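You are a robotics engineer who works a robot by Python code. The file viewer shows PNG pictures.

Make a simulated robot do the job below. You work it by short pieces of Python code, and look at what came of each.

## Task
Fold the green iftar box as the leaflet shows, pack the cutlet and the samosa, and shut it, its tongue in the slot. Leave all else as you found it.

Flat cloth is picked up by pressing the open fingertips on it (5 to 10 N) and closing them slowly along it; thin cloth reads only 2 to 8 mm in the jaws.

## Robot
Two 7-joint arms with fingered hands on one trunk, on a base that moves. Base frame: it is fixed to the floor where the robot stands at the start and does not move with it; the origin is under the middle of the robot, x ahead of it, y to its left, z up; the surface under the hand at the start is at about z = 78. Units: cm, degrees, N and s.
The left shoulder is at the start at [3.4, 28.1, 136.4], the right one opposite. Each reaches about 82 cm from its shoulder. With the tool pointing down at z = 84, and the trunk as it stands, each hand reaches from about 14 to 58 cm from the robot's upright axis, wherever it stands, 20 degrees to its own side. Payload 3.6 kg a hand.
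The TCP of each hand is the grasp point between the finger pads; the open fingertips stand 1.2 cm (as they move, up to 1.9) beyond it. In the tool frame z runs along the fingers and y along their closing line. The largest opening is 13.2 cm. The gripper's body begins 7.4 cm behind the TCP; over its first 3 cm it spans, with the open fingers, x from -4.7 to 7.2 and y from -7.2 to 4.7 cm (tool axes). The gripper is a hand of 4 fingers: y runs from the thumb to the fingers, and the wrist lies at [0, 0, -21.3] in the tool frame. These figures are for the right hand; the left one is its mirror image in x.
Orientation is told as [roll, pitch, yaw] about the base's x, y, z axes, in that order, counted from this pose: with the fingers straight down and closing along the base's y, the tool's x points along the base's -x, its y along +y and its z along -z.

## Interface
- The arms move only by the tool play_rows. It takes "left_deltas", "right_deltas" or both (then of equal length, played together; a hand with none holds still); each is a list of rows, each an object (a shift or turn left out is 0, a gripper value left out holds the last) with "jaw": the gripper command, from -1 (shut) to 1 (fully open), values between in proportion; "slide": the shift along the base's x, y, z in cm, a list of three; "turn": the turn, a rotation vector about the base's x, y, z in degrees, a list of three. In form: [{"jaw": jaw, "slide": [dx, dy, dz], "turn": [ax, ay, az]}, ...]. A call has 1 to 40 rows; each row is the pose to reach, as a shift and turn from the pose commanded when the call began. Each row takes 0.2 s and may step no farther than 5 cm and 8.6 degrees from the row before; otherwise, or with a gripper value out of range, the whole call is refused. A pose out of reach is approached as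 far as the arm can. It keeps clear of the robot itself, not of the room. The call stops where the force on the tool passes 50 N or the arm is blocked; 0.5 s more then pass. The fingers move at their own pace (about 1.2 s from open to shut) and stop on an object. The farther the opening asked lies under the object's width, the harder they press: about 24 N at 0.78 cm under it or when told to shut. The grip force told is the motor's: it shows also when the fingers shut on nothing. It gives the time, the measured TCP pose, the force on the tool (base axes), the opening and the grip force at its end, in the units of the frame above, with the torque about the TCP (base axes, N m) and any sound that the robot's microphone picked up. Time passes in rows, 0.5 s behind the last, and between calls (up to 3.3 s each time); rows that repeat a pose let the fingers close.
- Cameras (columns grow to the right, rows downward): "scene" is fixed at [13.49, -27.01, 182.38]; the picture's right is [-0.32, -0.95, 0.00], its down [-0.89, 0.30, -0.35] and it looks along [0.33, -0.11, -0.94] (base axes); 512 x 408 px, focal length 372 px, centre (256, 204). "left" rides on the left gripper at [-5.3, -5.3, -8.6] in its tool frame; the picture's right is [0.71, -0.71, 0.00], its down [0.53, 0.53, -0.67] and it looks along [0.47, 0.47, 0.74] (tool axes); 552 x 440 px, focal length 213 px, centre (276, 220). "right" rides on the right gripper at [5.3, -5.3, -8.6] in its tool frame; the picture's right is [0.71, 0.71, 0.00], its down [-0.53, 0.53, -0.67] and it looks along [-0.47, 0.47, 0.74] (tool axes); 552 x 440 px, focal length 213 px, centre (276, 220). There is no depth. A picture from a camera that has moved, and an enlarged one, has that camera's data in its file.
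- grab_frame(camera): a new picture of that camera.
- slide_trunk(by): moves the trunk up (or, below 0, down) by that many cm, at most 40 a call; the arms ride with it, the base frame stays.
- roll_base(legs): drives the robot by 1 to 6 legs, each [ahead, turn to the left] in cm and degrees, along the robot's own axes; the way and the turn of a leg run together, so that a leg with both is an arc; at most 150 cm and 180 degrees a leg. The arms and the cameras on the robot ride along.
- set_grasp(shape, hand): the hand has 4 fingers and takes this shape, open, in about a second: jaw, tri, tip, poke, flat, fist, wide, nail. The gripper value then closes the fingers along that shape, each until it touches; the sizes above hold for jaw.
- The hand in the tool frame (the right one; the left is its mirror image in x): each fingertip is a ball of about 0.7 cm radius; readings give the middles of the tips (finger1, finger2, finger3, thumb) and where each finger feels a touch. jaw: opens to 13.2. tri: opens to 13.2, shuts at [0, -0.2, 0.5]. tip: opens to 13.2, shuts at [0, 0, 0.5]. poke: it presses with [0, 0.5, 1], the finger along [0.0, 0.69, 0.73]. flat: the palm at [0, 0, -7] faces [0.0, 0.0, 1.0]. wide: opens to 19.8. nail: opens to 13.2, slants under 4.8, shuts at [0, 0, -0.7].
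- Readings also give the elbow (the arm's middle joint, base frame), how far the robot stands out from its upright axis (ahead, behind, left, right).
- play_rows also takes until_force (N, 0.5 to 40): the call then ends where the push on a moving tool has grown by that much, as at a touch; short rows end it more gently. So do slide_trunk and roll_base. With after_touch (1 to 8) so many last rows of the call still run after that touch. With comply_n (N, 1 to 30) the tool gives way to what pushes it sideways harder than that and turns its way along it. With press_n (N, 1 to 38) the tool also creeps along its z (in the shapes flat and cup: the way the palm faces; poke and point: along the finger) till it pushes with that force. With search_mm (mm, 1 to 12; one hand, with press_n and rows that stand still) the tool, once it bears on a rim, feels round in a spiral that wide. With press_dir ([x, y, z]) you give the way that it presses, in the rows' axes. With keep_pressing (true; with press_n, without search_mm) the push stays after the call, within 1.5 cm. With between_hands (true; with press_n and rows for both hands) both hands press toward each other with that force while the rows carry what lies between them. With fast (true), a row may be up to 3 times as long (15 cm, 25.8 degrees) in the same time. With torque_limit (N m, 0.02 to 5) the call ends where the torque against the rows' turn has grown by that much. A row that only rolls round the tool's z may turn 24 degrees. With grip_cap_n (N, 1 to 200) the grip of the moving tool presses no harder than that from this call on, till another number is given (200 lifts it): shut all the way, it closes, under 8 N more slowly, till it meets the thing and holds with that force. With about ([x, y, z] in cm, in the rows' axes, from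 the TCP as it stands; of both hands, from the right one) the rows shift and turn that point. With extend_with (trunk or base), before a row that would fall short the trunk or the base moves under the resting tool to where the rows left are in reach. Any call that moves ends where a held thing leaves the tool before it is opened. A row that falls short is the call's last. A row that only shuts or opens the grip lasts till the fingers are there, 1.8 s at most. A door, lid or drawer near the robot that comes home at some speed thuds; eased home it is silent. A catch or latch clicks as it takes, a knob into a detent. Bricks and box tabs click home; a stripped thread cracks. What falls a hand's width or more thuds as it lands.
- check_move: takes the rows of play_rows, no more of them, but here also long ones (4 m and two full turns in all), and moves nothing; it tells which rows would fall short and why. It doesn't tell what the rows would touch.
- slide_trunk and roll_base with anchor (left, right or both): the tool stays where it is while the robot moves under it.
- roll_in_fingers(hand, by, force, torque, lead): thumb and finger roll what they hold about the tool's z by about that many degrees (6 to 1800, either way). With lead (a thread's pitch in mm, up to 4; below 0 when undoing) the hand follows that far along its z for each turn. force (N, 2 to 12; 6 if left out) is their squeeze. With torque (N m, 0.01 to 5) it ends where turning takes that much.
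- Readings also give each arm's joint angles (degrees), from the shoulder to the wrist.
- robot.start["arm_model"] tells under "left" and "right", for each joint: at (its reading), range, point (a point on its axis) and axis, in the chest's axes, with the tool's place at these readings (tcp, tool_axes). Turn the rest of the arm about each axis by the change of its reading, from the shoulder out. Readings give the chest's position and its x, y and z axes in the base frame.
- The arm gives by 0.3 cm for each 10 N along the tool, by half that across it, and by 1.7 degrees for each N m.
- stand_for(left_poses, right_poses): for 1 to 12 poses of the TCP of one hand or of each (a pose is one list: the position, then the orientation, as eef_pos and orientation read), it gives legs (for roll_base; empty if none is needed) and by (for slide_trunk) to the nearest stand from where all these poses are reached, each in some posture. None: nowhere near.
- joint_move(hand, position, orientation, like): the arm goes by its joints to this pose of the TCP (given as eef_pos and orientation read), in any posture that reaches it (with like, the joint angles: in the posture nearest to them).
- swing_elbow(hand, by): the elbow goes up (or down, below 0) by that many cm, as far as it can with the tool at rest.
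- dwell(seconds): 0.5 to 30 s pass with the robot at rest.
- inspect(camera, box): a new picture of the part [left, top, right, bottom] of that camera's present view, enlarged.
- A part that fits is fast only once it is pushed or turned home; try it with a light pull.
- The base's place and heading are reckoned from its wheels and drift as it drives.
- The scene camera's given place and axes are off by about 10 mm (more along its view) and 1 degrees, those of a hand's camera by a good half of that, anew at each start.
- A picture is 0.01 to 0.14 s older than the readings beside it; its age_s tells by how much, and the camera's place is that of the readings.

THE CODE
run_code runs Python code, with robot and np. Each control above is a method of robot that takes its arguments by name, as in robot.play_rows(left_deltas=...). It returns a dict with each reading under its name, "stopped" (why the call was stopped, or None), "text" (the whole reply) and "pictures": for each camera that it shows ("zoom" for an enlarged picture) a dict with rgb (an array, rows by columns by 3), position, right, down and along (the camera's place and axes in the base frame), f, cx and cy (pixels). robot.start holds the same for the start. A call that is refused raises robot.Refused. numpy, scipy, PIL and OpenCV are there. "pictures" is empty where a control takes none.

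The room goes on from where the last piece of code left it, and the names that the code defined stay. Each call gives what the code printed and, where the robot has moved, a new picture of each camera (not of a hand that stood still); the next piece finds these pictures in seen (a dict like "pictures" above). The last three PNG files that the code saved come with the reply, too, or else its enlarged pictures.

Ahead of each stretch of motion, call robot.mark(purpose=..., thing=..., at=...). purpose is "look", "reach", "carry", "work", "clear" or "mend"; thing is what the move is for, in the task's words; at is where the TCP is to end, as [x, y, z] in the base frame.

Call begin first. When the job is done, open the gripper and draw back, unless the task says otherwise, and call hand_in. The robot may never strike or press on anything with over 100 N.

Request:
begin()

```text
The code runs in /workdir/runs/start0.
clock: 0.0
left_eef_pos: [47.78, 6.65, 102.34]
left_orientation: [0.0, 0.2, 0.0]
left_wrist_force: [0.2, 0.9, 1.0]
left_moment: [-0.02, -0.02, 0.0]
left_width: 13.18
left_gripper_force: 0.2
left_shape: jaw
left_fingertips: [[-7.33, -0.01, 0.53], [0.0, 7.29, 0.54], [7.31, 0.03, 0.51], [-0.02, -7.27, 0.49]]
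left_joint angles: [42.0, -8.7, -13.6, 75.7, 6.8, -115.0, 120.3]
left_elbow: [24.01, 20.05, 114.37]
right_eef_pos: [44.09, -35.55, 95.52]
right_orientation: [0.0, 0.0, 0.0]
right_wrist_force: [-0.3, -0.1, -0.2]
right_moment: [-0.01, -0.03, 0.0]
right_width: 13.19
right_gripper_force: 0.0
right_shape: jaw
right_fingertips: [[7.22, 0.04, 0.51], [-0.01, 7.22, 0.47], [-7.22, -0.04, 0.53], [-0.01, -7.25, 0.52]]
right_joint angles: [34.4, 53.9, -45.9, 92.2, 62.4, -83.4, -53.6]
right_elbow: [19.71, -50.4, 121.62]
trunk travel left (down, up): [-63.5, 4.1]
robot x, y, heading: [0.02, 0.02, 0.0]
stands out: [55.9, 25.0, 35.4, 58.0]
chest position: [0.14, -0.04, 135.91]
chest axes: [[1.0, 0.0, -0.0013], [0.0, 1.0, 0.0], [0.0013, 0.0, 1.0]]
at 0 s; pictures: scene, right, left
```

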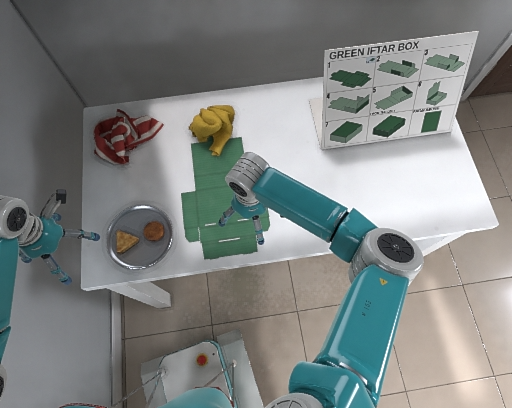

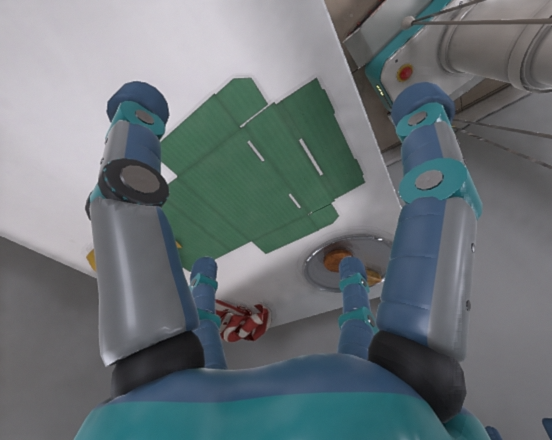

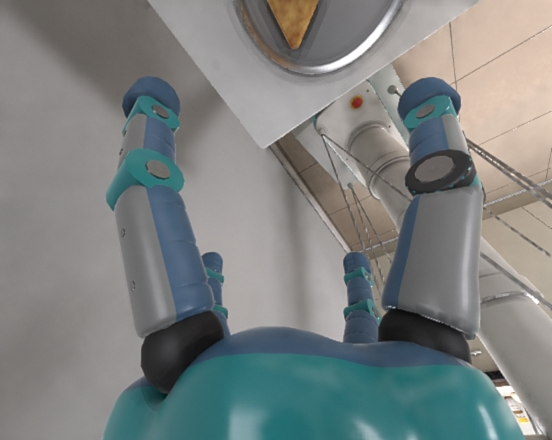

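```python
r=robot.inspect(camera="scene",box=[315,25,485,155])
from PIL import Image
def save(p,name,s=1):
    im=Image.fromarray(p['rgb'] if isinstance(p,dict) else p)
    if s!=1: im=im.resize((int(im.width*s),int(im.height*s)),Image.LANCZOS)
    im.save(name)
print(r['text'], r['pictures']['zoom']['rgb'].shape)
save(r['pictures']['zoom'],'a.png')
r=robot.inspect(camera="scene",box=[160,125,300,270])
save(r['pictures']['zoom'],'b.png')
print(robot.start['arm_model'])
print(robot.start.keys())
```

```text
3.01 times; it has an f, cx and cy of its own (408, 512, 3)
{'left': {'at': [41.97, -8.68, -13.6, 75.71, 6.79, -114.97, 120.32], 'range': [[-66.0, 170.0], [-23.0, 147.0], [-147.0, 147.0], [2.0, 144.0], [-164.0, 164.0], [-115.0, 115.0], [-172.0, 172.0]], 'point': [[1.89, 21.46, 0.15], [3.23, 28.12, 0.64], [8.87, 26.06, -6.54], [23.93, 20.06, -21.46], [32.37, 15.52, -20.19], [47.68, 6.56, -11.91], [47.69, 6.56, -17.41]], 'axis': [[0.0002, -0.9554, -0.2955], [0.743, -0.1976, 0.6395], [-0.6023, 0.2191, 0.7676], [-0.4583, -0.8823, -0.1077], [-0.7821, 0.4579, -0.4228], [-0.505, -0.8631, -0.0006], [-0.0009, -0.0001, 1.0]], 'slides': [False, False, False, False, False, False, False], 'tcp': [47.7, 6.56, -33.2], 'tool_axes': [[-1.0, 0.0001, -0.0009], [0.0001, 1.0, 0.0001], [0.0009, 0.0001, -1.0]]}, 'right': {'at': [34.45, 53.92, -45.87, 92.2, 62.38, -83.43, -53.56], 'range': [[-66.0, 170.0], [-23.0, 147.0], [-147.0, 147.0], [2.0, 144.0], [-164.0, 164.0], [-115.0, 115.0], [-172.0, 172.0]], 'point': [[1.89, -21.45, 0.15], [3.02, -28.15, 0.49], [7.27, -35.33, -3.76], [19.56, -50.43, -14.07], [28.34, -47.16, -16.45], [43.99, -35.6, -18.68], [44.0, -35.61, -24.18]], 'axis': [[-0.0002, -0.9553, 0.2956], [-0.8242, -0.1672, -0.5411], [0.4537, -0.7667, -0.4542], [0.3556, -0.3116, 0.8812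], [0.7991, 0.5904, -0.1137], [0.5944, -0.8042, 0.0019], [0.0018, -0.001, -1.0]], 'slides': [False, False, False, False, False, False, False], 'tcp': [44.03, -35.62, -39.97], 'tool_axes': [[-1.0, -0.0006, -0.0018], [-0.0006, 1.0, -0.001], [0.0018, -0.001, -1.0]]}}
dict_keys(['stopped', 'text', 'clock', 'left_eef_pos', 'left_orientation', 'left_wrist_force', 'left_moment', 'left_width', 'left_gripper_force', 'left_shape', 'left_fingertips', 'left_joint angles', 'left_elbow', 'right_eef_pos', 'right_orientation', 'right_wrist_force', 'right_moment', 'right_width', 'right_gripper_force', 'right_shape', 'right_fingertips', 'right_joint angles', 'right_elbow', 'trunk travel left (down, up)', 'robot x, y, heading', 'stands out', 'chest position', 'chest axes', 'pictures', 'arm_model'])
at 0 s; pictures: a.png, b.png
```

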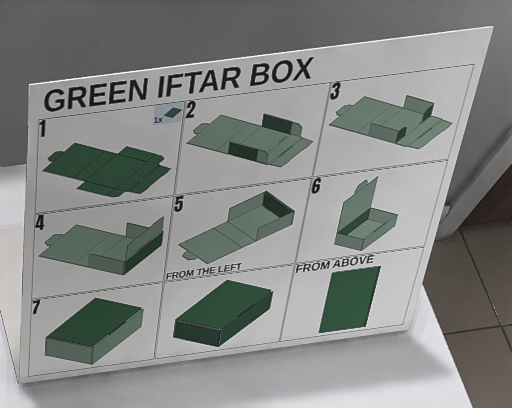

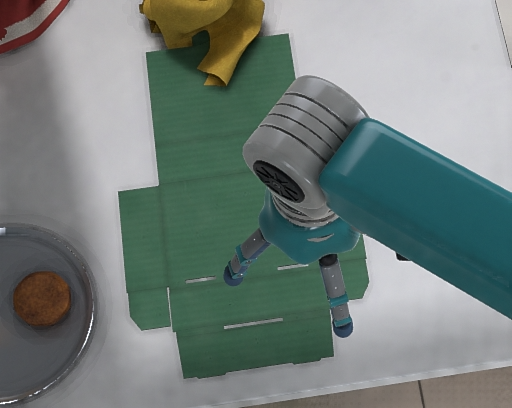

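```python
def zoom(cam,box,name,s=2):
    r=robot.inspect(camera=cam,box=box)
    p=r['pictures']['zoom']; save(p,name,s); return p
z1=zoom('scene',[322,48,422,128],'a.png')
z2=zoom('scene',[390,40,480,112],'b.png')
z3=zoom('scene',[320,78,420,158],'c.png')
```

```text
at 0 s; pictures: a.png, b.png, c.png
```

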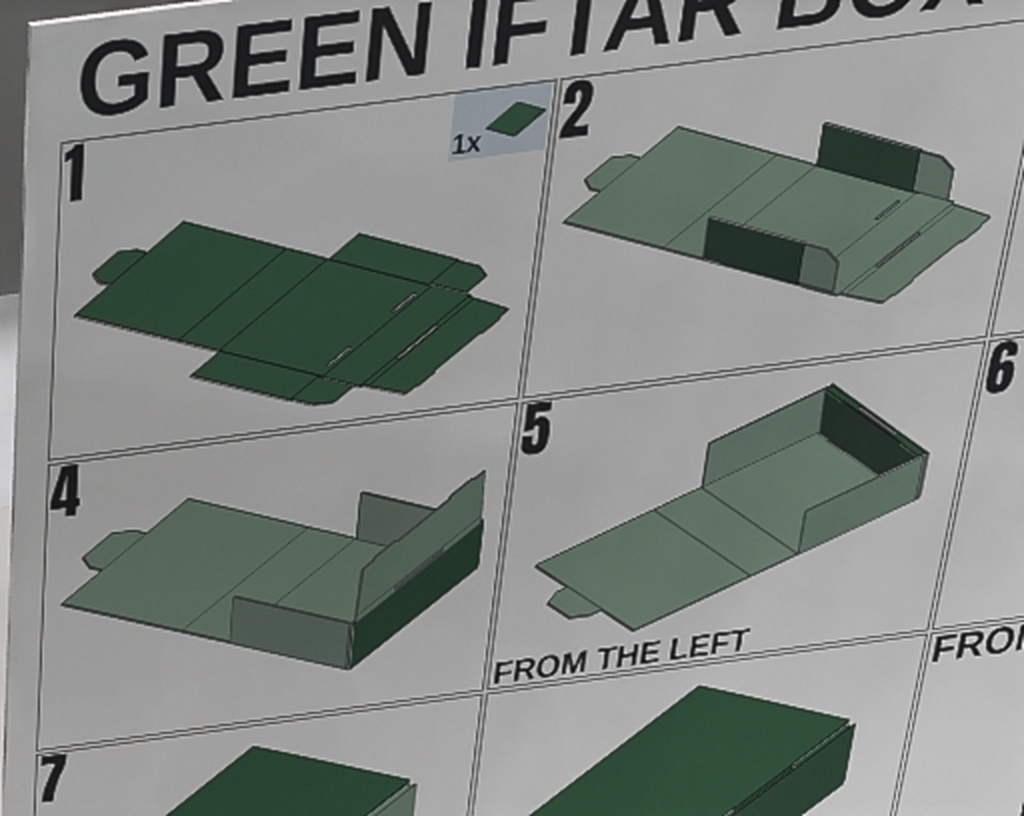

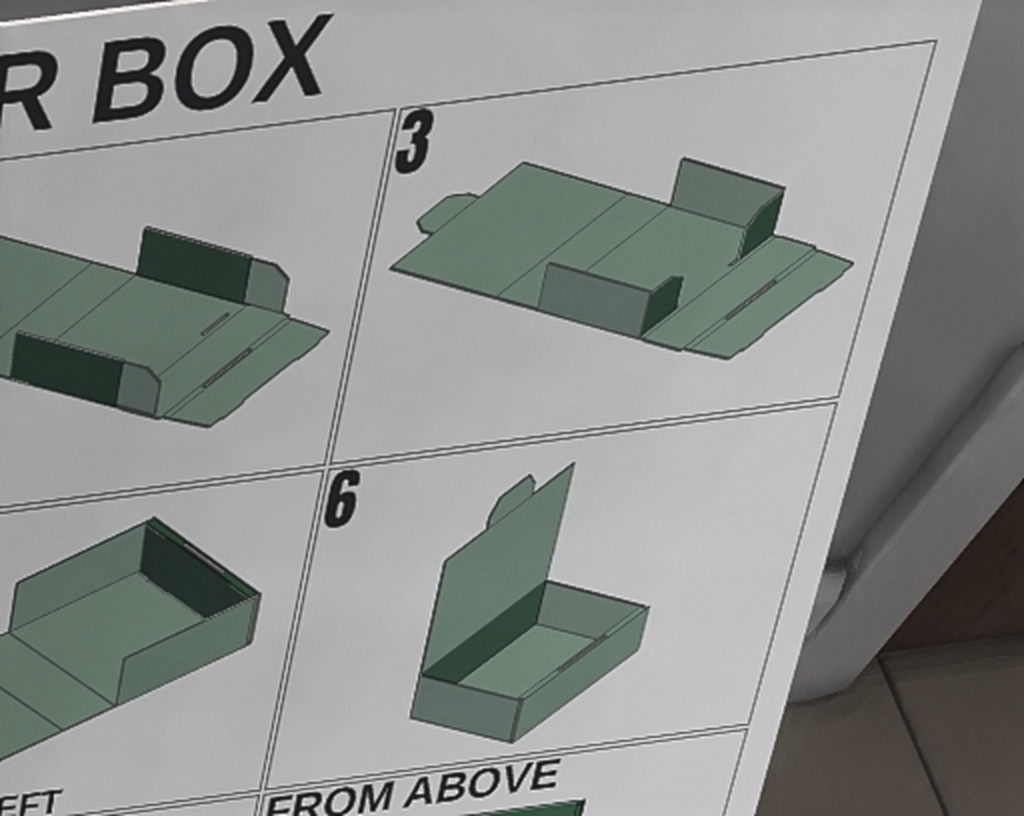

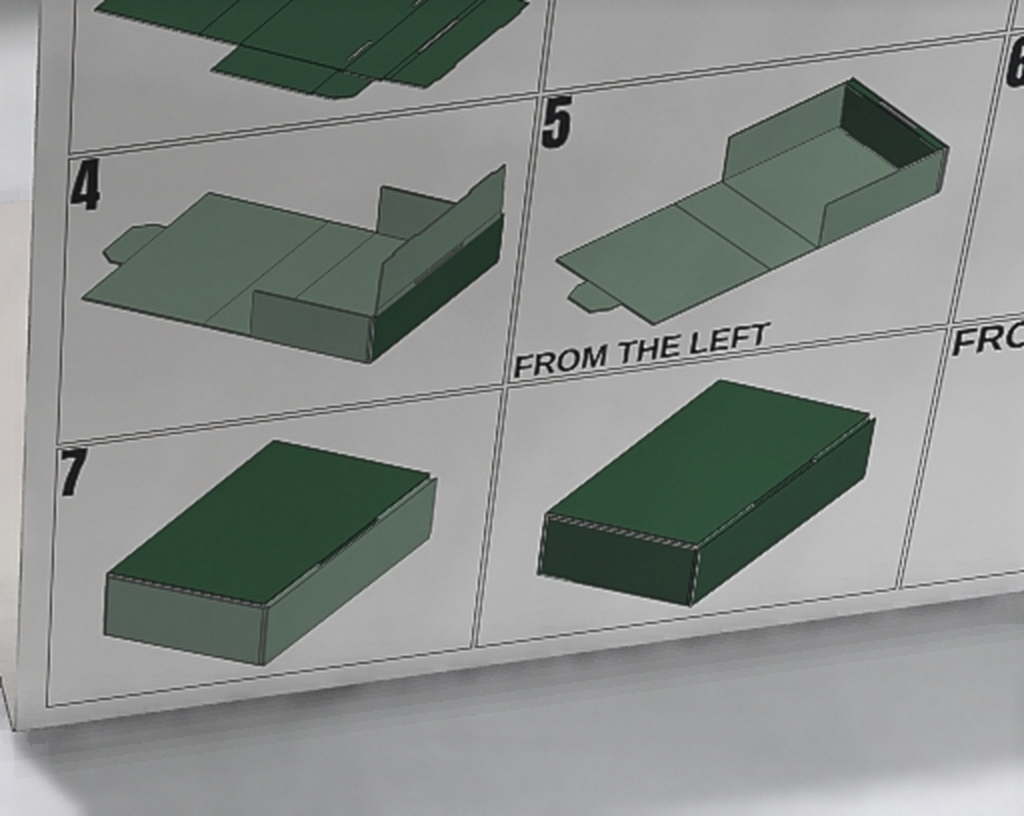

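```python
z1=zoom('scene',[170,95,260,167],'a.png')
z2=zoom('scene',[95,195,195,275],'b.png')
z3=zoom('right',[150,60,390,270],'c.png')
for k,p in robot.start['pictures'].items():
    print(k,{a:(np.round(b,4).tolist() if a!='rgb' else b.shape) for a,b in p.items()})
```

```text
scene {'position': [13.49, -27.01, 182.38], 'right': [-0.3234, -0.9463, 0.0], 'down': [-0.8859, 0.3027, -0.3515], 'along': [0.3326, -0.1137, -0.9362], 'f': 372.1, 'cx': 256.0, 'cy': 204.0, 'age_s': 0.058, 'rgb': (408, 512, 3)}
right {'position': [38.8, -40.89, 104.16], 'right': [-0.7068, 0.7074, -0.0012], 'down': [0.5263, 0.527, 0.6673], 'along': [0.4727, 0.471, -0.7447], 'f': 212.8, 'cx': 276.0, 'cy': 220.0, 'age_s': 0.05, 'rgb': (440, 552, 3)}
left {'position': [53.24, 1.3, 111.07], 'right': [-0.7076, -0.7066, 0.001], 'down': [-0.5251, 0.5269, 0.6683], 'along': [-0.4727, 0.4724, -0.7439], 'f': 212.8, 'cx': 276.0, 'cy': 220.0, 'age_s': 0.026, 'rgb': (440, 552, 3)}
at 0 s; pictures: a.png, b.png, c.png
```

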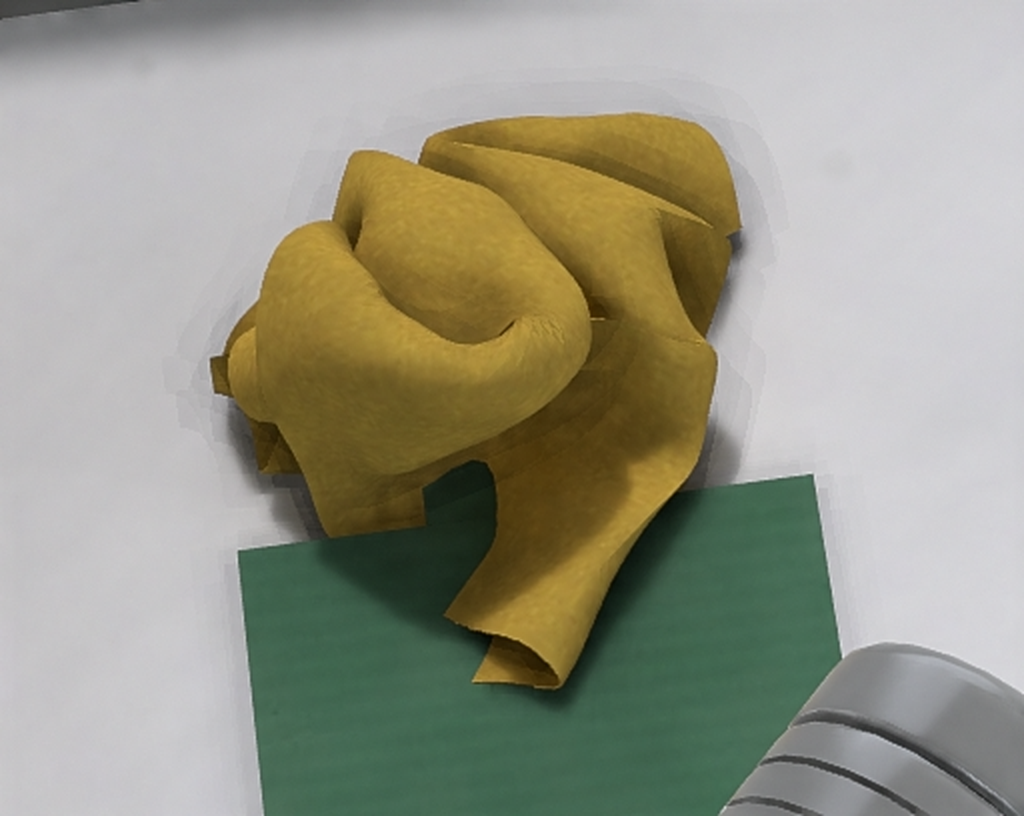

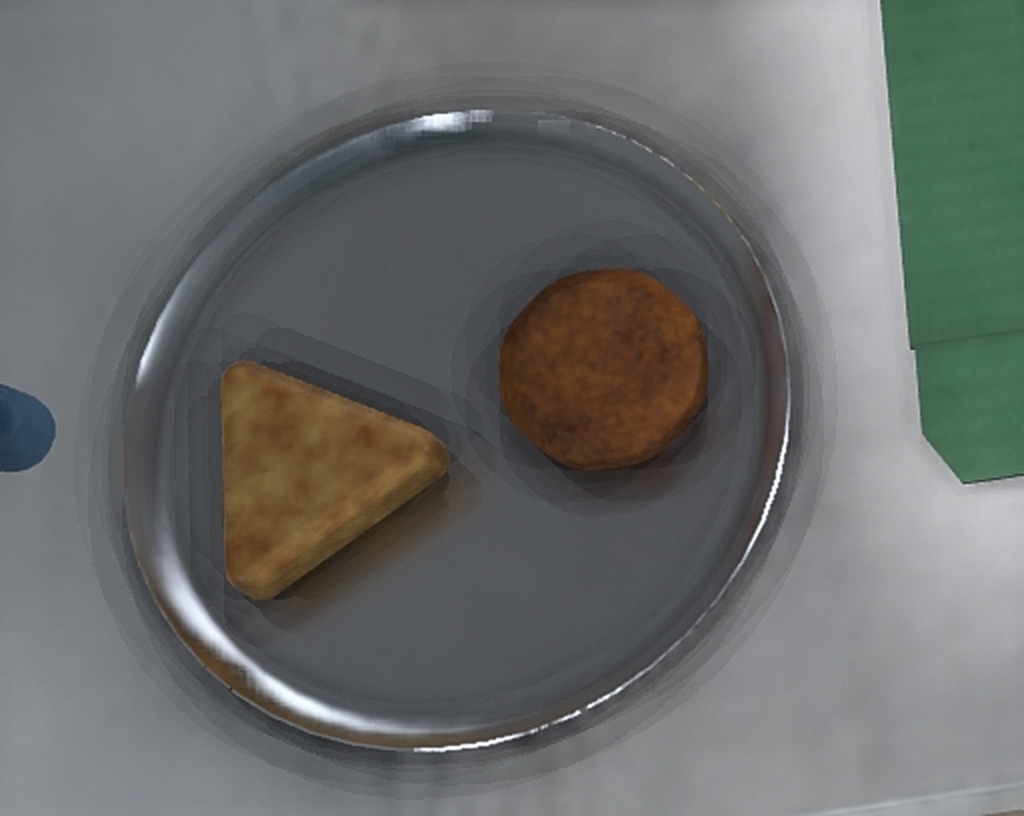

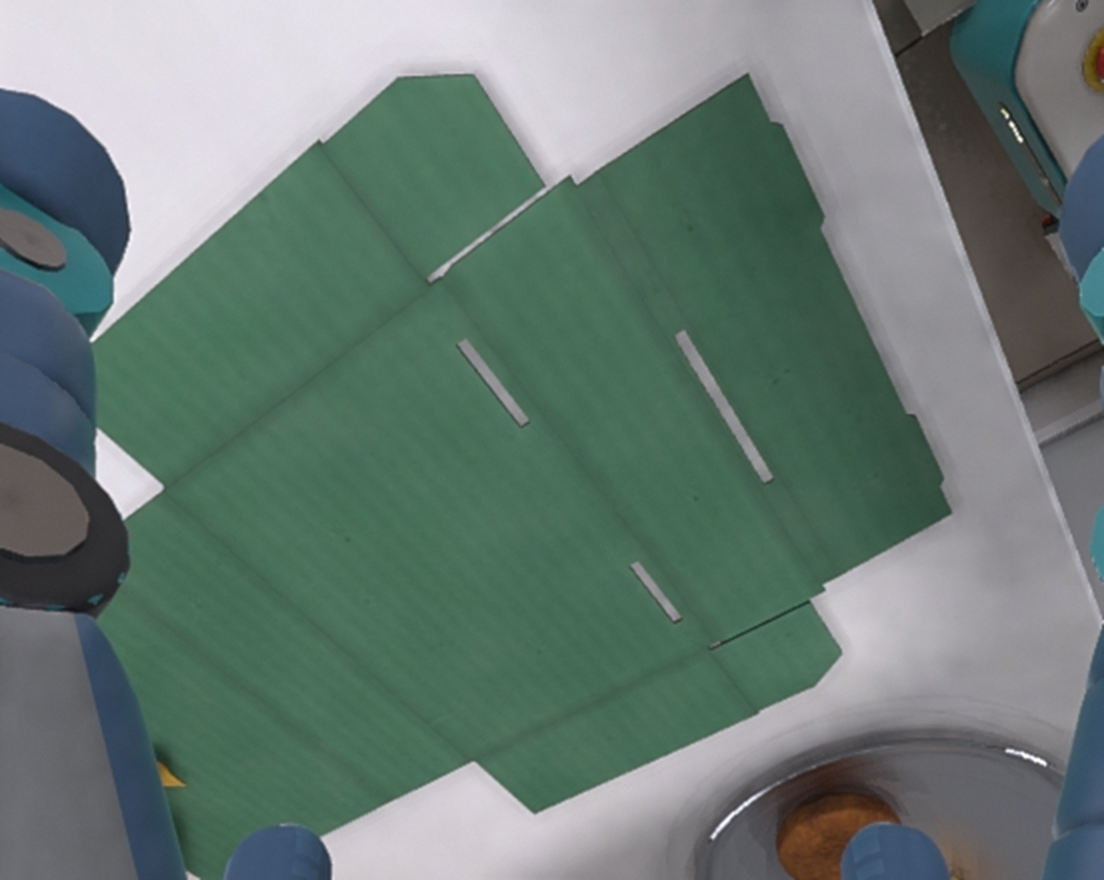

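```python
np.set_printoptions(precision=2,suppress=True,linewidth=150)
def ray(p,u,v):
    d=np.array(p['along'])+np.array(p['right'])*(u-p['cx'])/p['f']+np.array(p['down'])*(v-p['cy'])/p['f']
    return np.array(p['position'],float),d/np.linalg.norm(d)
def bp(p,u,v,z=78.0):
    o,d=ray(p,u,v); return o+d*(z-o[2])/d[2]
def proj(p,X):
    d=np.array(X,float)-np.array(p['position']); a=d@np.array(p['along'])
    return np.array([p['cx']+p['f']*(d@np.array(p['right']))/a,p['cy']+p['f']*(d@np.array(p['down']))/a])
def tri(obs):
    A=np.zeros((3,3));b=np.zeros(3)
    for p,u,v in obs:
        o,d=ray(p,u,v);M=np.eye(3)-np.outer(d,d);A+=M;b+=M@o
    X=np.linalg.solve(A,b)
    return X,[np.linalg.norm(np.cross(X-ray(p,u,v)[0],ray(p,u,v)[1])) for p,u,v in obs]
zr0=z3; zc0=z1; zp0=z2
ptsR={'inner_R':(749,73),'inner_L':(951,514),'outer_top_R':(570,176),'outer_top_L':(825,590),'ear_crease_R':(430,280),'ear_crease_L':(711,647),
'back_R':(163,487),'back_L':(474,762),'sideL_back':(535,812),'sideL_front':(759,712),'sideR_front':(320,141),'earR_a':(398,77),'earR_b':(474,74),'earR_c':(545,186),
'slotR1':(461,343),'slotR2':(525,425),'slotL1':(634,564),'slotL2':(678,620),'tslot1':(681,333),'tslot2':(769,481),'tabR1':(783,124),'tabR2':(824,217),'tabL1':(915,415),'tabL2':(944,480),'earL_a':(816,686),'earL_b':(842,653),'earL_c':(811,601)}
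for k,(u,v) in ptsR.items(): print(k,bp(zr0,u/2,v/2,78.2))
zb0=robot.inspect(camera="scene",box=[160,125,300,270])['pictures']['zoom']
print()
ptsS={'lid_L':(146,52),'lid_R':(289,34),'back_L':(159,185),'sideL_back':(118,191),'inner_L':(184,378),'inner_R':(333,356),'tslot1':(284,320),'tslot2':(224,327),'slotL2':(186,281),'slotL1':(215,278),'slotR2':(277,268),'slotR1':(307,265),'earL_b':(141,330)}
for k,(u,v) in ptsS.items():
    print(k,bp(zb0,u,v,78.2), tri([(zb0,u,v),(zr0,ptsR[k][0]/2,ptsR[k][1]/2)]) if k in ptsR else '')
S0=robot.start['pictures']['scene']
for k,(u,v) in {'tFL':(82,290),'tFR':(497,226),'tBL':(84,107),'plate':(139,238),'cut':(154,231),'sam':(125,242),'leafL':(321,150),'leafR':(451,132),'redcloth':(125,135),'ycloth':(213,125)}.items(): print(k,bp(S0,u,v))
```

```text
inner_R [ 38.45 -35.35  78.2 ]
inner_L [ 41.33 -20.56  78.2 ]
outer_top_R [ 43.14 -36.86  78.2 ]
outer_top_L [ 46.18 -20.9   78.2 ]
ear_crease_R [ 47.79 -37.8   78.2 ]
ear_crease_L [ 50.81 -21.71  78.2 ]
back_R [ 59.2  -39.89  78.2 ]
back_L [ 62.17 -23.87  78.2 ]
sideL_back [ 62.77 -19.7   78.2 ]
sideL_front [ 51.64 -17.62  78.2 ]
sideR_front [ 47.09 -41.94  78.2 ]
earR_a [ 44.58 -41.37  78.2 ]
earR_b [ 43.21 -40.09  78.2 ]
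earR_c [ 43.78 -37.16  78.2 ]
slotR1 [ 48.55 -36.03  78.2 ]
slotR2 [ 49.13 -32.93  78.2 ]
slotL1 [ 50.29 -26.62  78.2 ]
slotL2 [ 50.84 -23.6   78.2 ]
tslot1 [ 43.78 -31.68  78.2 ]
tslot2 [ 44.91 -25.92  78.2 ]
tabR1 [ 38.51 -33.89  78.2 ]
tabR2 [ 39.03 -31.34  78.2 ]
tabL1 [ 40.3  -24.59  78.2 ]
tabL2 [ 40.83 -21.9   78.2 ]
earL_a [ 49.16 -17.18  78.2 ]
earL_b [ 47.45 -17.92  78.2 ]
earL_c [ 46.83 -20.84  78.2 ]

lid_L [ 76.69 -26.7   78.2 ] 
lid_R [ 73.67 -42.74  78.2 ] 
back_L [ 60.49 -23.7   78.2 ] (array([ 60.8 , -24.1 ,  78.91]), [np.float64(0.6894386138226175), np.float64(0.689438613822631)])
sideL_back [ 61.24 -19.35  78.2 ] (array([ 61.82, -19.69,  78.39]), [np.float64(0.7015433993565997), np.float64(0.701543399356592)])
inner_L [ 39.39 -20.42  78.2 ] (array([ 40.54, -20.17,  77.24]), [np.float64(0.906499630939563), np.float64(0.9064996309395702)])
inner_R [ 36.67 -35.34  78.2 ] (array([ 37.88, -35.16,  75.23]), [np.float64(0.6833372591131374), np.float64(0.6833372591131501)])
tslot1 [ 41.86 -31.81  78.2 ] (array([ 43.  , -31.68,  77.47]), [np.float64(0.920978490435775), np.float64(0.9209784904357748)])
tslot2 [ 43.15 -25.76  78.2 ] (array([ 44.24, -25.68,  77.43]), [np.float64(0.8400270586290927), np.float64(0.840027058629107)])
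slotL2 [ 49.15 -23.45  78.2 ] (array([ 50.  , -23.58,  78.14]), [np.float64(0.8048453117514746), np.float64(0.8048453117514617)])
slotL1 [ 48.48 -26.4   78.2 ] (array([ 49.41, -26.55,  78.1 ]), [np.float64(0.861813901804867), np.float64(0.8618139018049025)])
slotR2 [ 47.44 -32.85  78.2 ] (array([ 48.13, -32.99,  78.6 ]), [np.float64(0.7940734032404255), np.float64(0.7940734032404214)])
slotR1 [ 46.74 -35.92  78.2 ] (array([ 47.39, -36.05,  78.9 ]), [np.float64(0.8527820677376706), np.float64(0.8527820677376695)])
earL_b [ 45.59 -17.64  78.2 ] (array([ 46.71, -17.58,  77.59]), [np.float64(0.891541713533796), np.float64(0.8915417135337912)])
tFL [42.12 13.9  78.  ]
tFR [  21.21 -104.31   78.  ]
tBL [101.61   3.25  78.  ]
plate [51.58 -4.21 78.  ]
cut [52.23 -8.81 78.  ]
sam [51.71 -0.13 78.  ]
leafL [ 61.21 -65.09  78.  ]
leafR [  53.71 -107.34   78.  ]
redcloth [86.68 -7.44 78.  ]
ycloth [ 81.1  -35.32  78.  ]
at 0 s; pictures: 010_zoom.png
```

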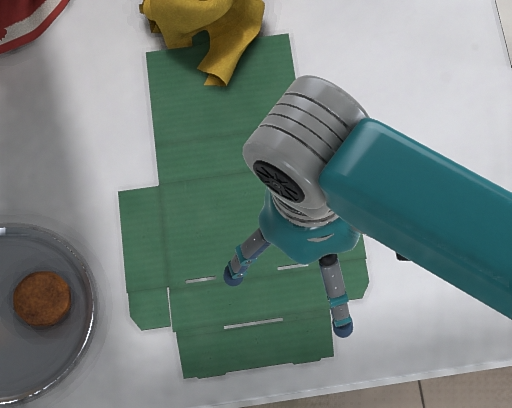

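```python
zA=zoom('right',[205,65,297,138],'a.png')
zB=zoom('right',[280,65,372,138],'b.png')
zC=zoom('right',[280,160,372,233],'c.png')
```

```text
at 0 s; pictures: a.png, b.png, c.png
```

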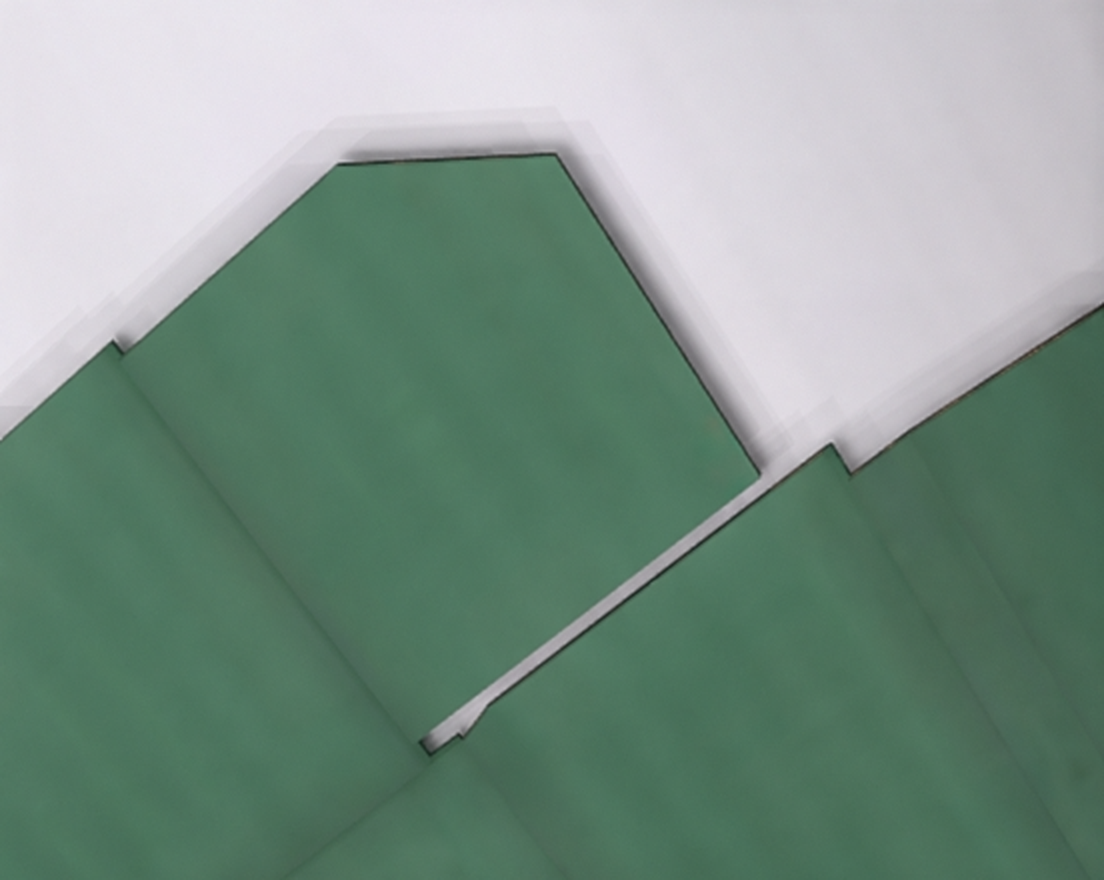

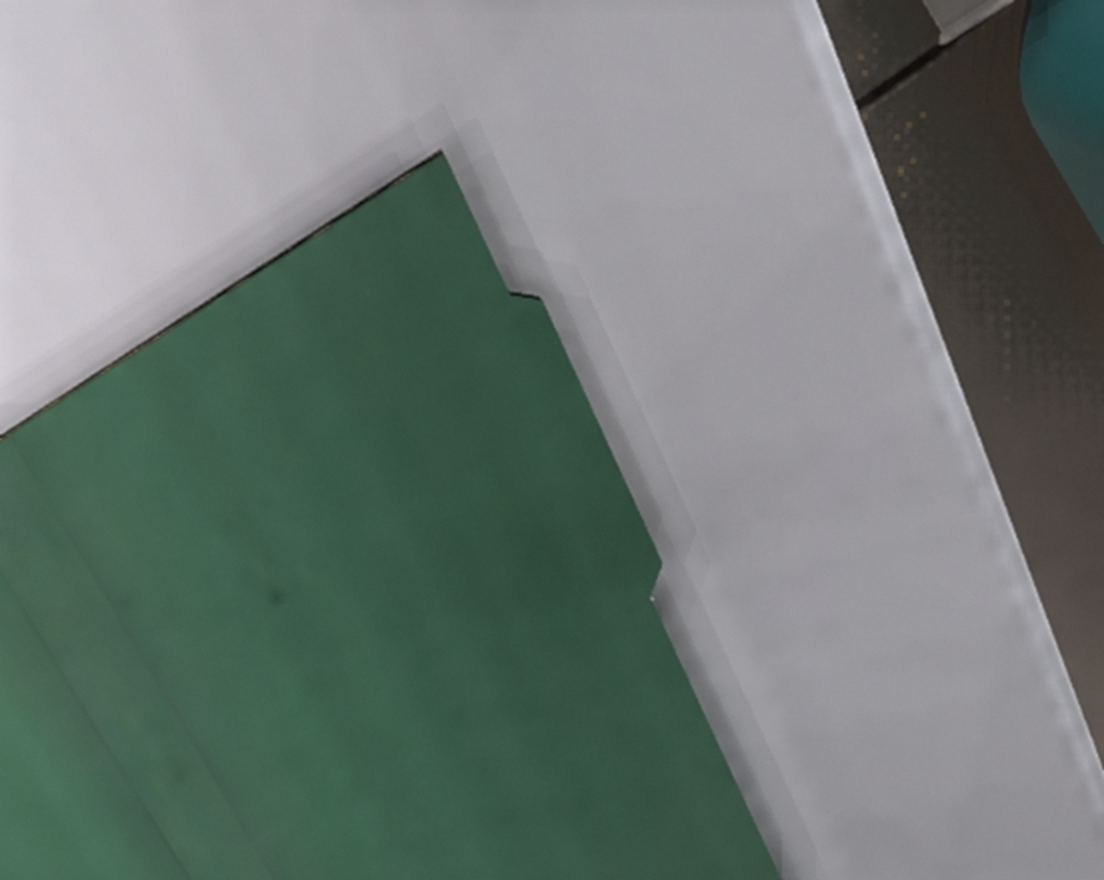

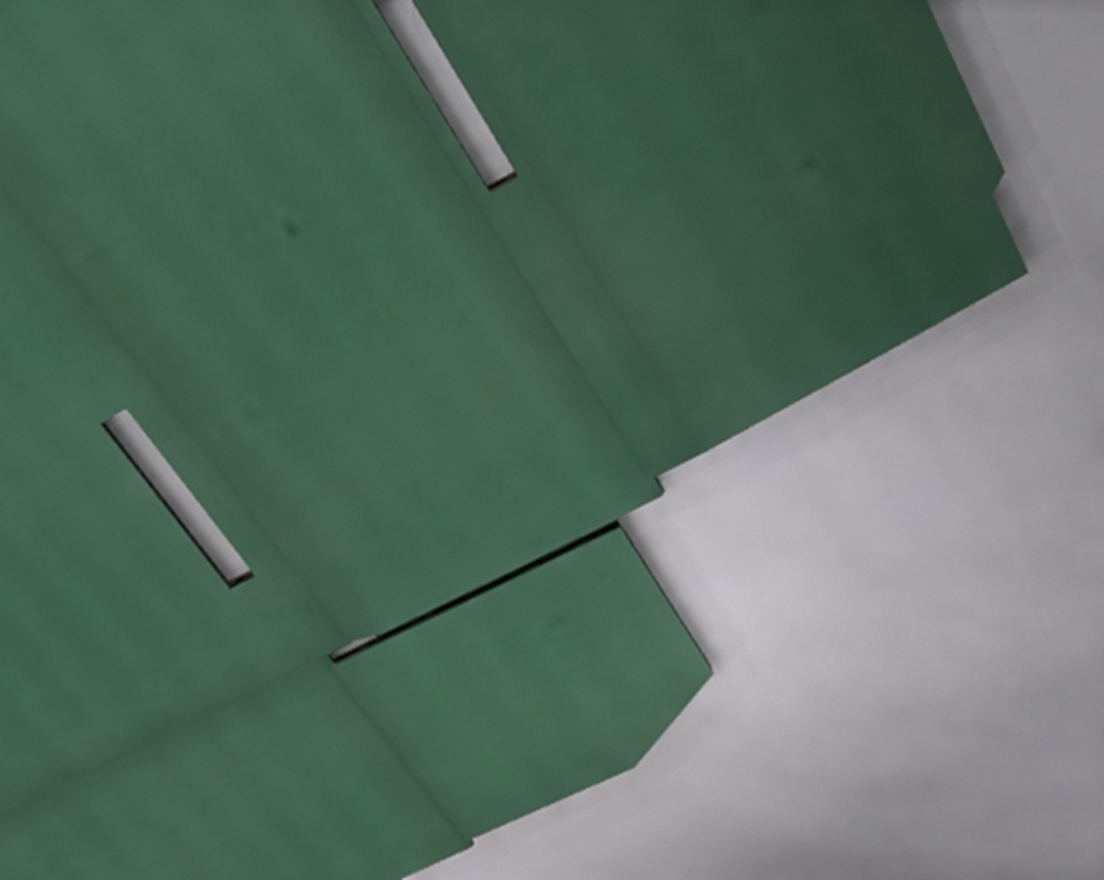

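```python
zD=zoom('right',[235,190,327,263],'a.png')
zE=zoom('scene',[175,185,260,253],'b.png')
zF=zoom('scene',[195,200,280,268],'c.png')
```

```text
at 0 s; pictures: a.png, b.png, c.png
```

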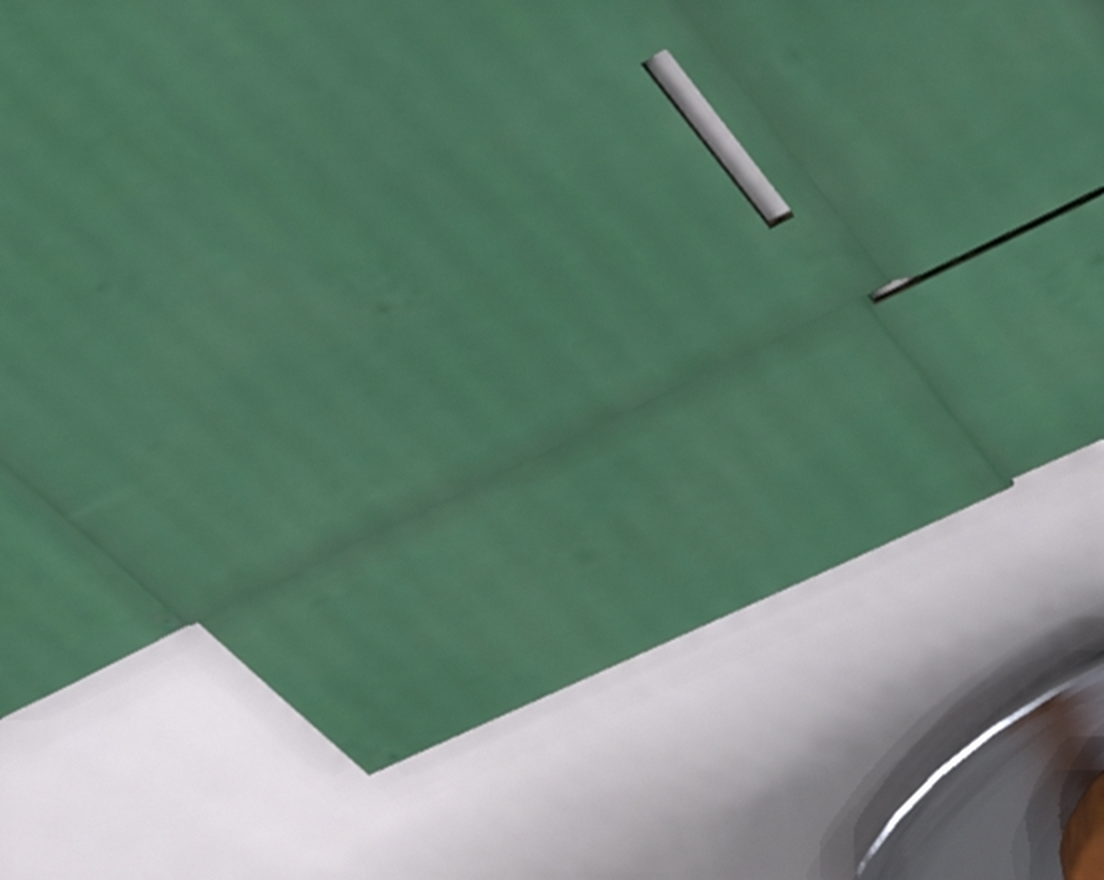

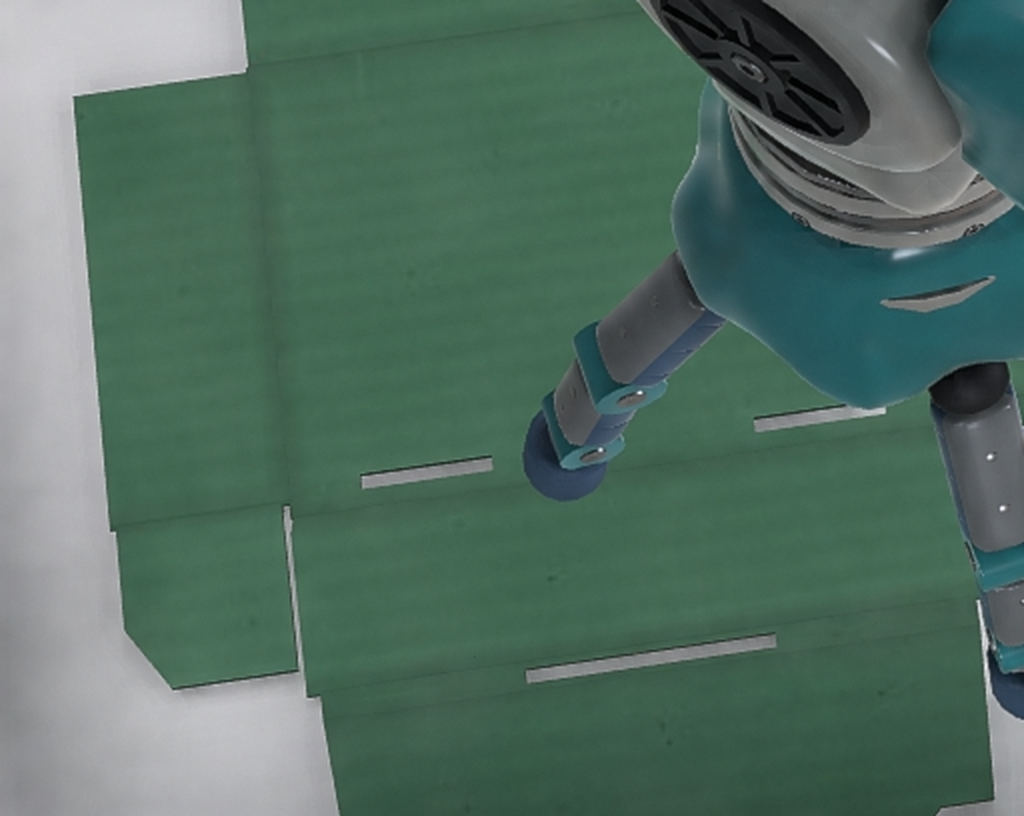

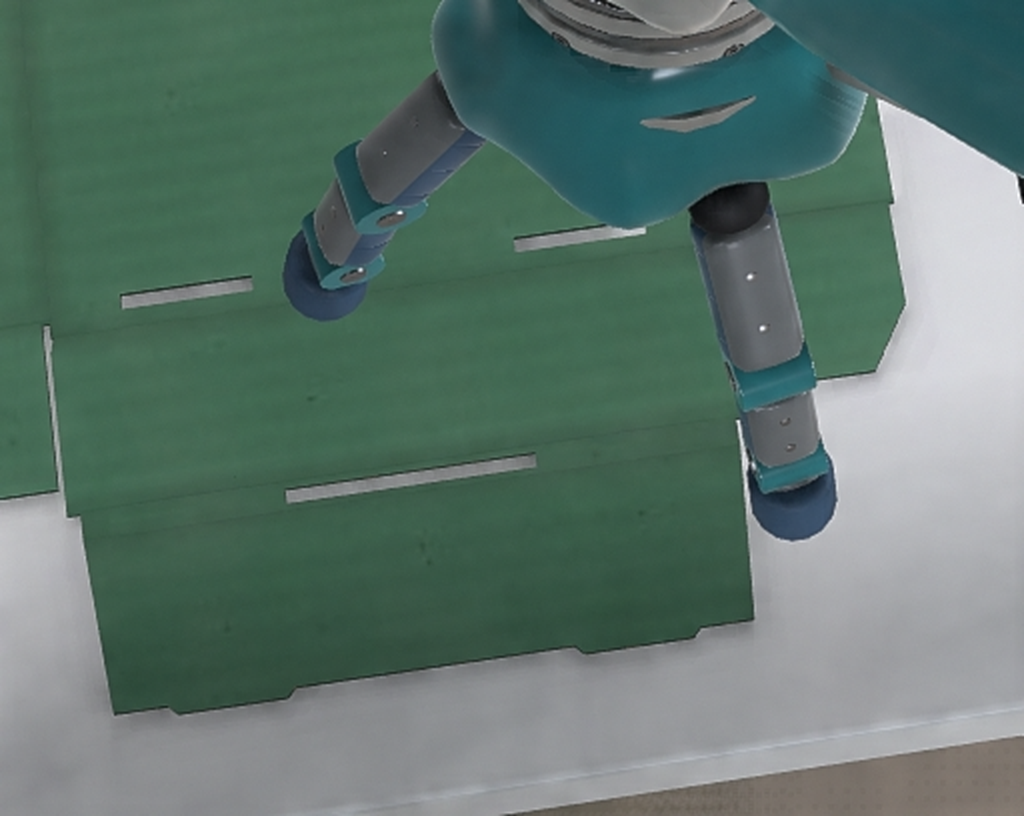

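```python
from scipy.optimize import least_squares
from scipy.spatial.transform import Rotation as Rot
obs=[]
def add(cam,p,d,s=2):
    for k,(u,v) in d.items(): obs.append((cam,p,k,u/s,v/s))
add('r',zA,{'sideR_front':(113,342),'earR_a':(338,164),'earR_b':(557,154),'earR_c':(759,473),'notchR':(431,753),'otopR':(832,444),'stripR':(851,473)})
add('r',zB,{'innerR':(442,151),'tabR1':(541,298),'tabR2':(662,565)})
add('r',zC,{'slotL_bi':(103,423),'slotL_fi':(126,410),'slotL_fo':(252,574),'slotL_bo':(231,587),'notchL':(334,662),'otopL':(664,493),'innerL':(1027,271),'earL_b':(713,670),'earL_a':(635,767),'sideL_front':(473,844),'earL_c':(620,526),'tsL_b':(490,190),'tsL_f':(516,177),'tabL1':(1004,172)})
add('r',zD,{'backL':(198,623),'sideL_back':(370,773),'sideL_front':(1013,485)})
add('r',zr0,{'backR':(163,487)})
add('s',zE,{'backL':(247,72),'sideL_back':(74,97),'sideL_front':(110,531),'earL_a':(125,630),'earL_b':(174,688),'earL_c':(297,669),'notchL':(290,505),'slotL_bo':(361,475),'slotL_bi':(492,456),'slotL_fi':(492,470),'slotL_fo':(362,489),'otopL':(307,697),'tsL_b':(526,670),'tsR_b':(775,633),'tsL_f':(527,683),'slotR_bi':(754,418),'slotR_fi':(756,432),'slotR_fo':(886,413)})
add('s',zF,{'innerL':(114,713),'innerR':(753,618),'sideR_front':(893,203),'earR_a':(905,304),'earR_b':(876,371),'tabL1':(178,714),'tabR1':(695,637),'tabR2':(584,653),'stripR':(737,421)})
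add('s',zc0,{'lidL':(238,550),'lidR':(813,475)})
names=['x','y','th','W','D','H','ea','eb','ec','ed','Wo','Fo','Ho','Wi','S','Hi','tb','t1','t2','sb','sf','si','so','tsb','tsf','tsw','L','aR','aL','aF','aI','eR','eL']
x0=dict(x=49.3,y=-29.75,th=-10.5,W=8.15,D=11.6,H=4.25,ea=2.5,eb=4.0,ec=3.1,ed=0.15,Wo=8.1,Fo=0.35,Ho=4.4,Wi=7.7,S=0.8,Hi=4.1,tb=0.2,t1=6.1,t2=3.5,sb=0.6,sf=0.25,si=3.2,so=6.3,tsb=0.15,tsf=0.6,tsw=2.95,L=28,aR=0,aL=0,aF=0,aI=0,eR=0,eL=0)
def model(q):
    P={}
    for s,n in((1,'L'),(-1,'R')):
        a=np.radians(q['a'+n]);e=np.radians(q['e'+n])
        def side(u,h,w=0): return np.array([u,s*(q['W']+h*np.cos(a)-w*np.sin(a)),h*np.sin(a)+w*np.cos(a)])
        def ear(d,h): return side(-d*np.cos(e),h,d*np.sin(e))
        P['notch'+n]=side(0,0);P['back'+n]=side(q['D'],0);P['side%s_back'%n]=side(q['D'],q['H']);P['side%s_front'%n]=side(0,q['H'])
        P['ear%s_a'%n]=ear(q['ea'],q['H']-q['ed']);P['ear%s_b'%n]=ear(q['eb'],q['ec']);P['ear%s_c'%n]=ear(q['eb'],q['ed'])
        f=np.radians(q['aF']);g=f+np.radians(q['aI'])
        def fr(d,v): return np.array([-q['Fo']-d*np.cos(f),s*v,d*np.sin(f)])
        def inn(d,v): return fr(q['Ho']+q['S'],v)+d*np.array([-np.cos(g),0,np.sin(g)])
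        P['otop'+n]=fr(q['Ho'],q['Wo']);P['strip'+n]=fr(q['Ho'],q['Wi']);P['inner'+n]=inn(q['Hi'],q['Wi'])
        P['tab%s1'%n]=inn(q['Hi']+q['tb'],q['t1']);P['tab%s2'%n]=inn(q['Hi']+q['tb'],q['t2'])
        for a1 in 'bf':
            for b1 in 'io': P['slot%s_%s%s'%(n,a1,b1)]=np.array([q['s'+a1],s*q['s'+b1],0])
            P['ts%s_%s'%(n,a1)]=fr(q['Ho']+q['ts'+a1],q['tsw'])
        P['lid'+n]=np.array([q['L'],s*q['W'],0])
    R=Rot.from_euler('z',q['th'],degrees=True)
    return {k:R.apply(v)+[q['x'],q['y'],78.15] for k,v in P.items()}
def corr(p,c):
    R=Rot.from_rotvec(np.radians(c[3:]));q=dict(p)
    q['position']=np.array(p['position'])+c[:3]
    for k in('right','down','along'): q[k]=R.apply(p[k])
    return q
def res(x):
    q=dict(zip(names,x));cs=x[len(names):len(names)+6];cr=x[len(names)+6:]
    P=model(q);r=[]
    for cam,p,k,u,v in obs:
        r+=list((proj(corr(p,cs if cam=='s' else cr),P[k])-[u,v])/0.8)
    r+=list(cs[:3]/1.0)+list(cs[3:]/0.7)+list(cr[:3]/0.5)+list(cr[3:]/0.4)+[(q['Fo']-.35)/.01,(q['S']-.8)/.01]
    return np.array(r)
sol=least_squares(res,[x0[n] for n in names]+[0]*12,loss='soft_l1')
cov=np.linalg.inv(sol.jac.T@sol.jac)
for i,n in enumerate(names): print(n,round(sol.x[i],2),'+-',round(cov[i,i]**.5,2),end='; ')
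print('\n',sol.x[len(names):],np.sqrt(np.mean(sol.fun**2)))
cS=sol.x[len(names):len(names)+6]; cR0=sol.x[len(names)+6:]
for k,(u,v,z) in {'wallfloor1':(122,345,0),'wallfloor2':(124,400,0),'leg':(170,305,0),'baseFL':(140,365,30),'baseFR':(243,335,30),'tFL':(82,290,78),'tFR':(497,226,78),'tBL':(84,107,78),'tB':(310,80,78)}.items(): print(k,bp(corr(S0,cS),u,v,z))
```

```text
x 49.4 +- 0.52; y -29.56 +- 0.5; th -10.6 +- 0.38; W 8.28 +- 0.08; D 11.62 +- 0.11; H 4.36 +- 0.04; ea 2.56 +- 0.03; eb 4.16 +- 0.04; ec 3.19 +- 0.03; ed 0.15 +- 0.01; Wo 8.29 +- 0.08; Fo 0.35 +- 0.01; Ho 4.51 +- 0.05; Wi 7.68 +- 0.07; S 0.8 +- 0.01; Hi 4.14 +- 0.05; tb 0.23 +- 0.01; t1 6.18 +- 0.06; t2 3.52 +- 0.04; sb 0.5 +- 0.02; sf 0.16 +- 0.02; si 3.26 +- 0.03; so 6.45 +- 0.06; tsb 0.12 +- 0.02; tsf 0.45 +- 0.02; tsw 3.04 +- 0.03; L 28.35 +- 0.29; aR 0.75 +- 0.85; aL -0.41 +- 0.49; aF -0.82 +- 0.55; aI 0.99 +- 0.87; eR -3.15 +- 1.29; eL -0.23 +- 0.59; 
 [ 0.42  0.4  -0.2  -0.06 -0.71 -0.3  -0.1  -0.1   0.26  0.18 -0.02  0.14] 2.132366578108557
wallfloor1 [35.81 31.38  0.  ]
wallfloor2 [13.35 35.15  0.  ]
leg [45.87  6.16  0.  ]
baseFL [23.03 16.87 30.  ]
baseFR [ 20.41 -23.07  30.  ]
tFL [44.08 14.09 78.  ]
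tFR [  22.51 -104.04   78.  ]
tBL [104.23   3.32  78.  ]
tB [ 89.55 -72.29  78.  ]
at 0 s; pictures: none, as the robot has not moved
```

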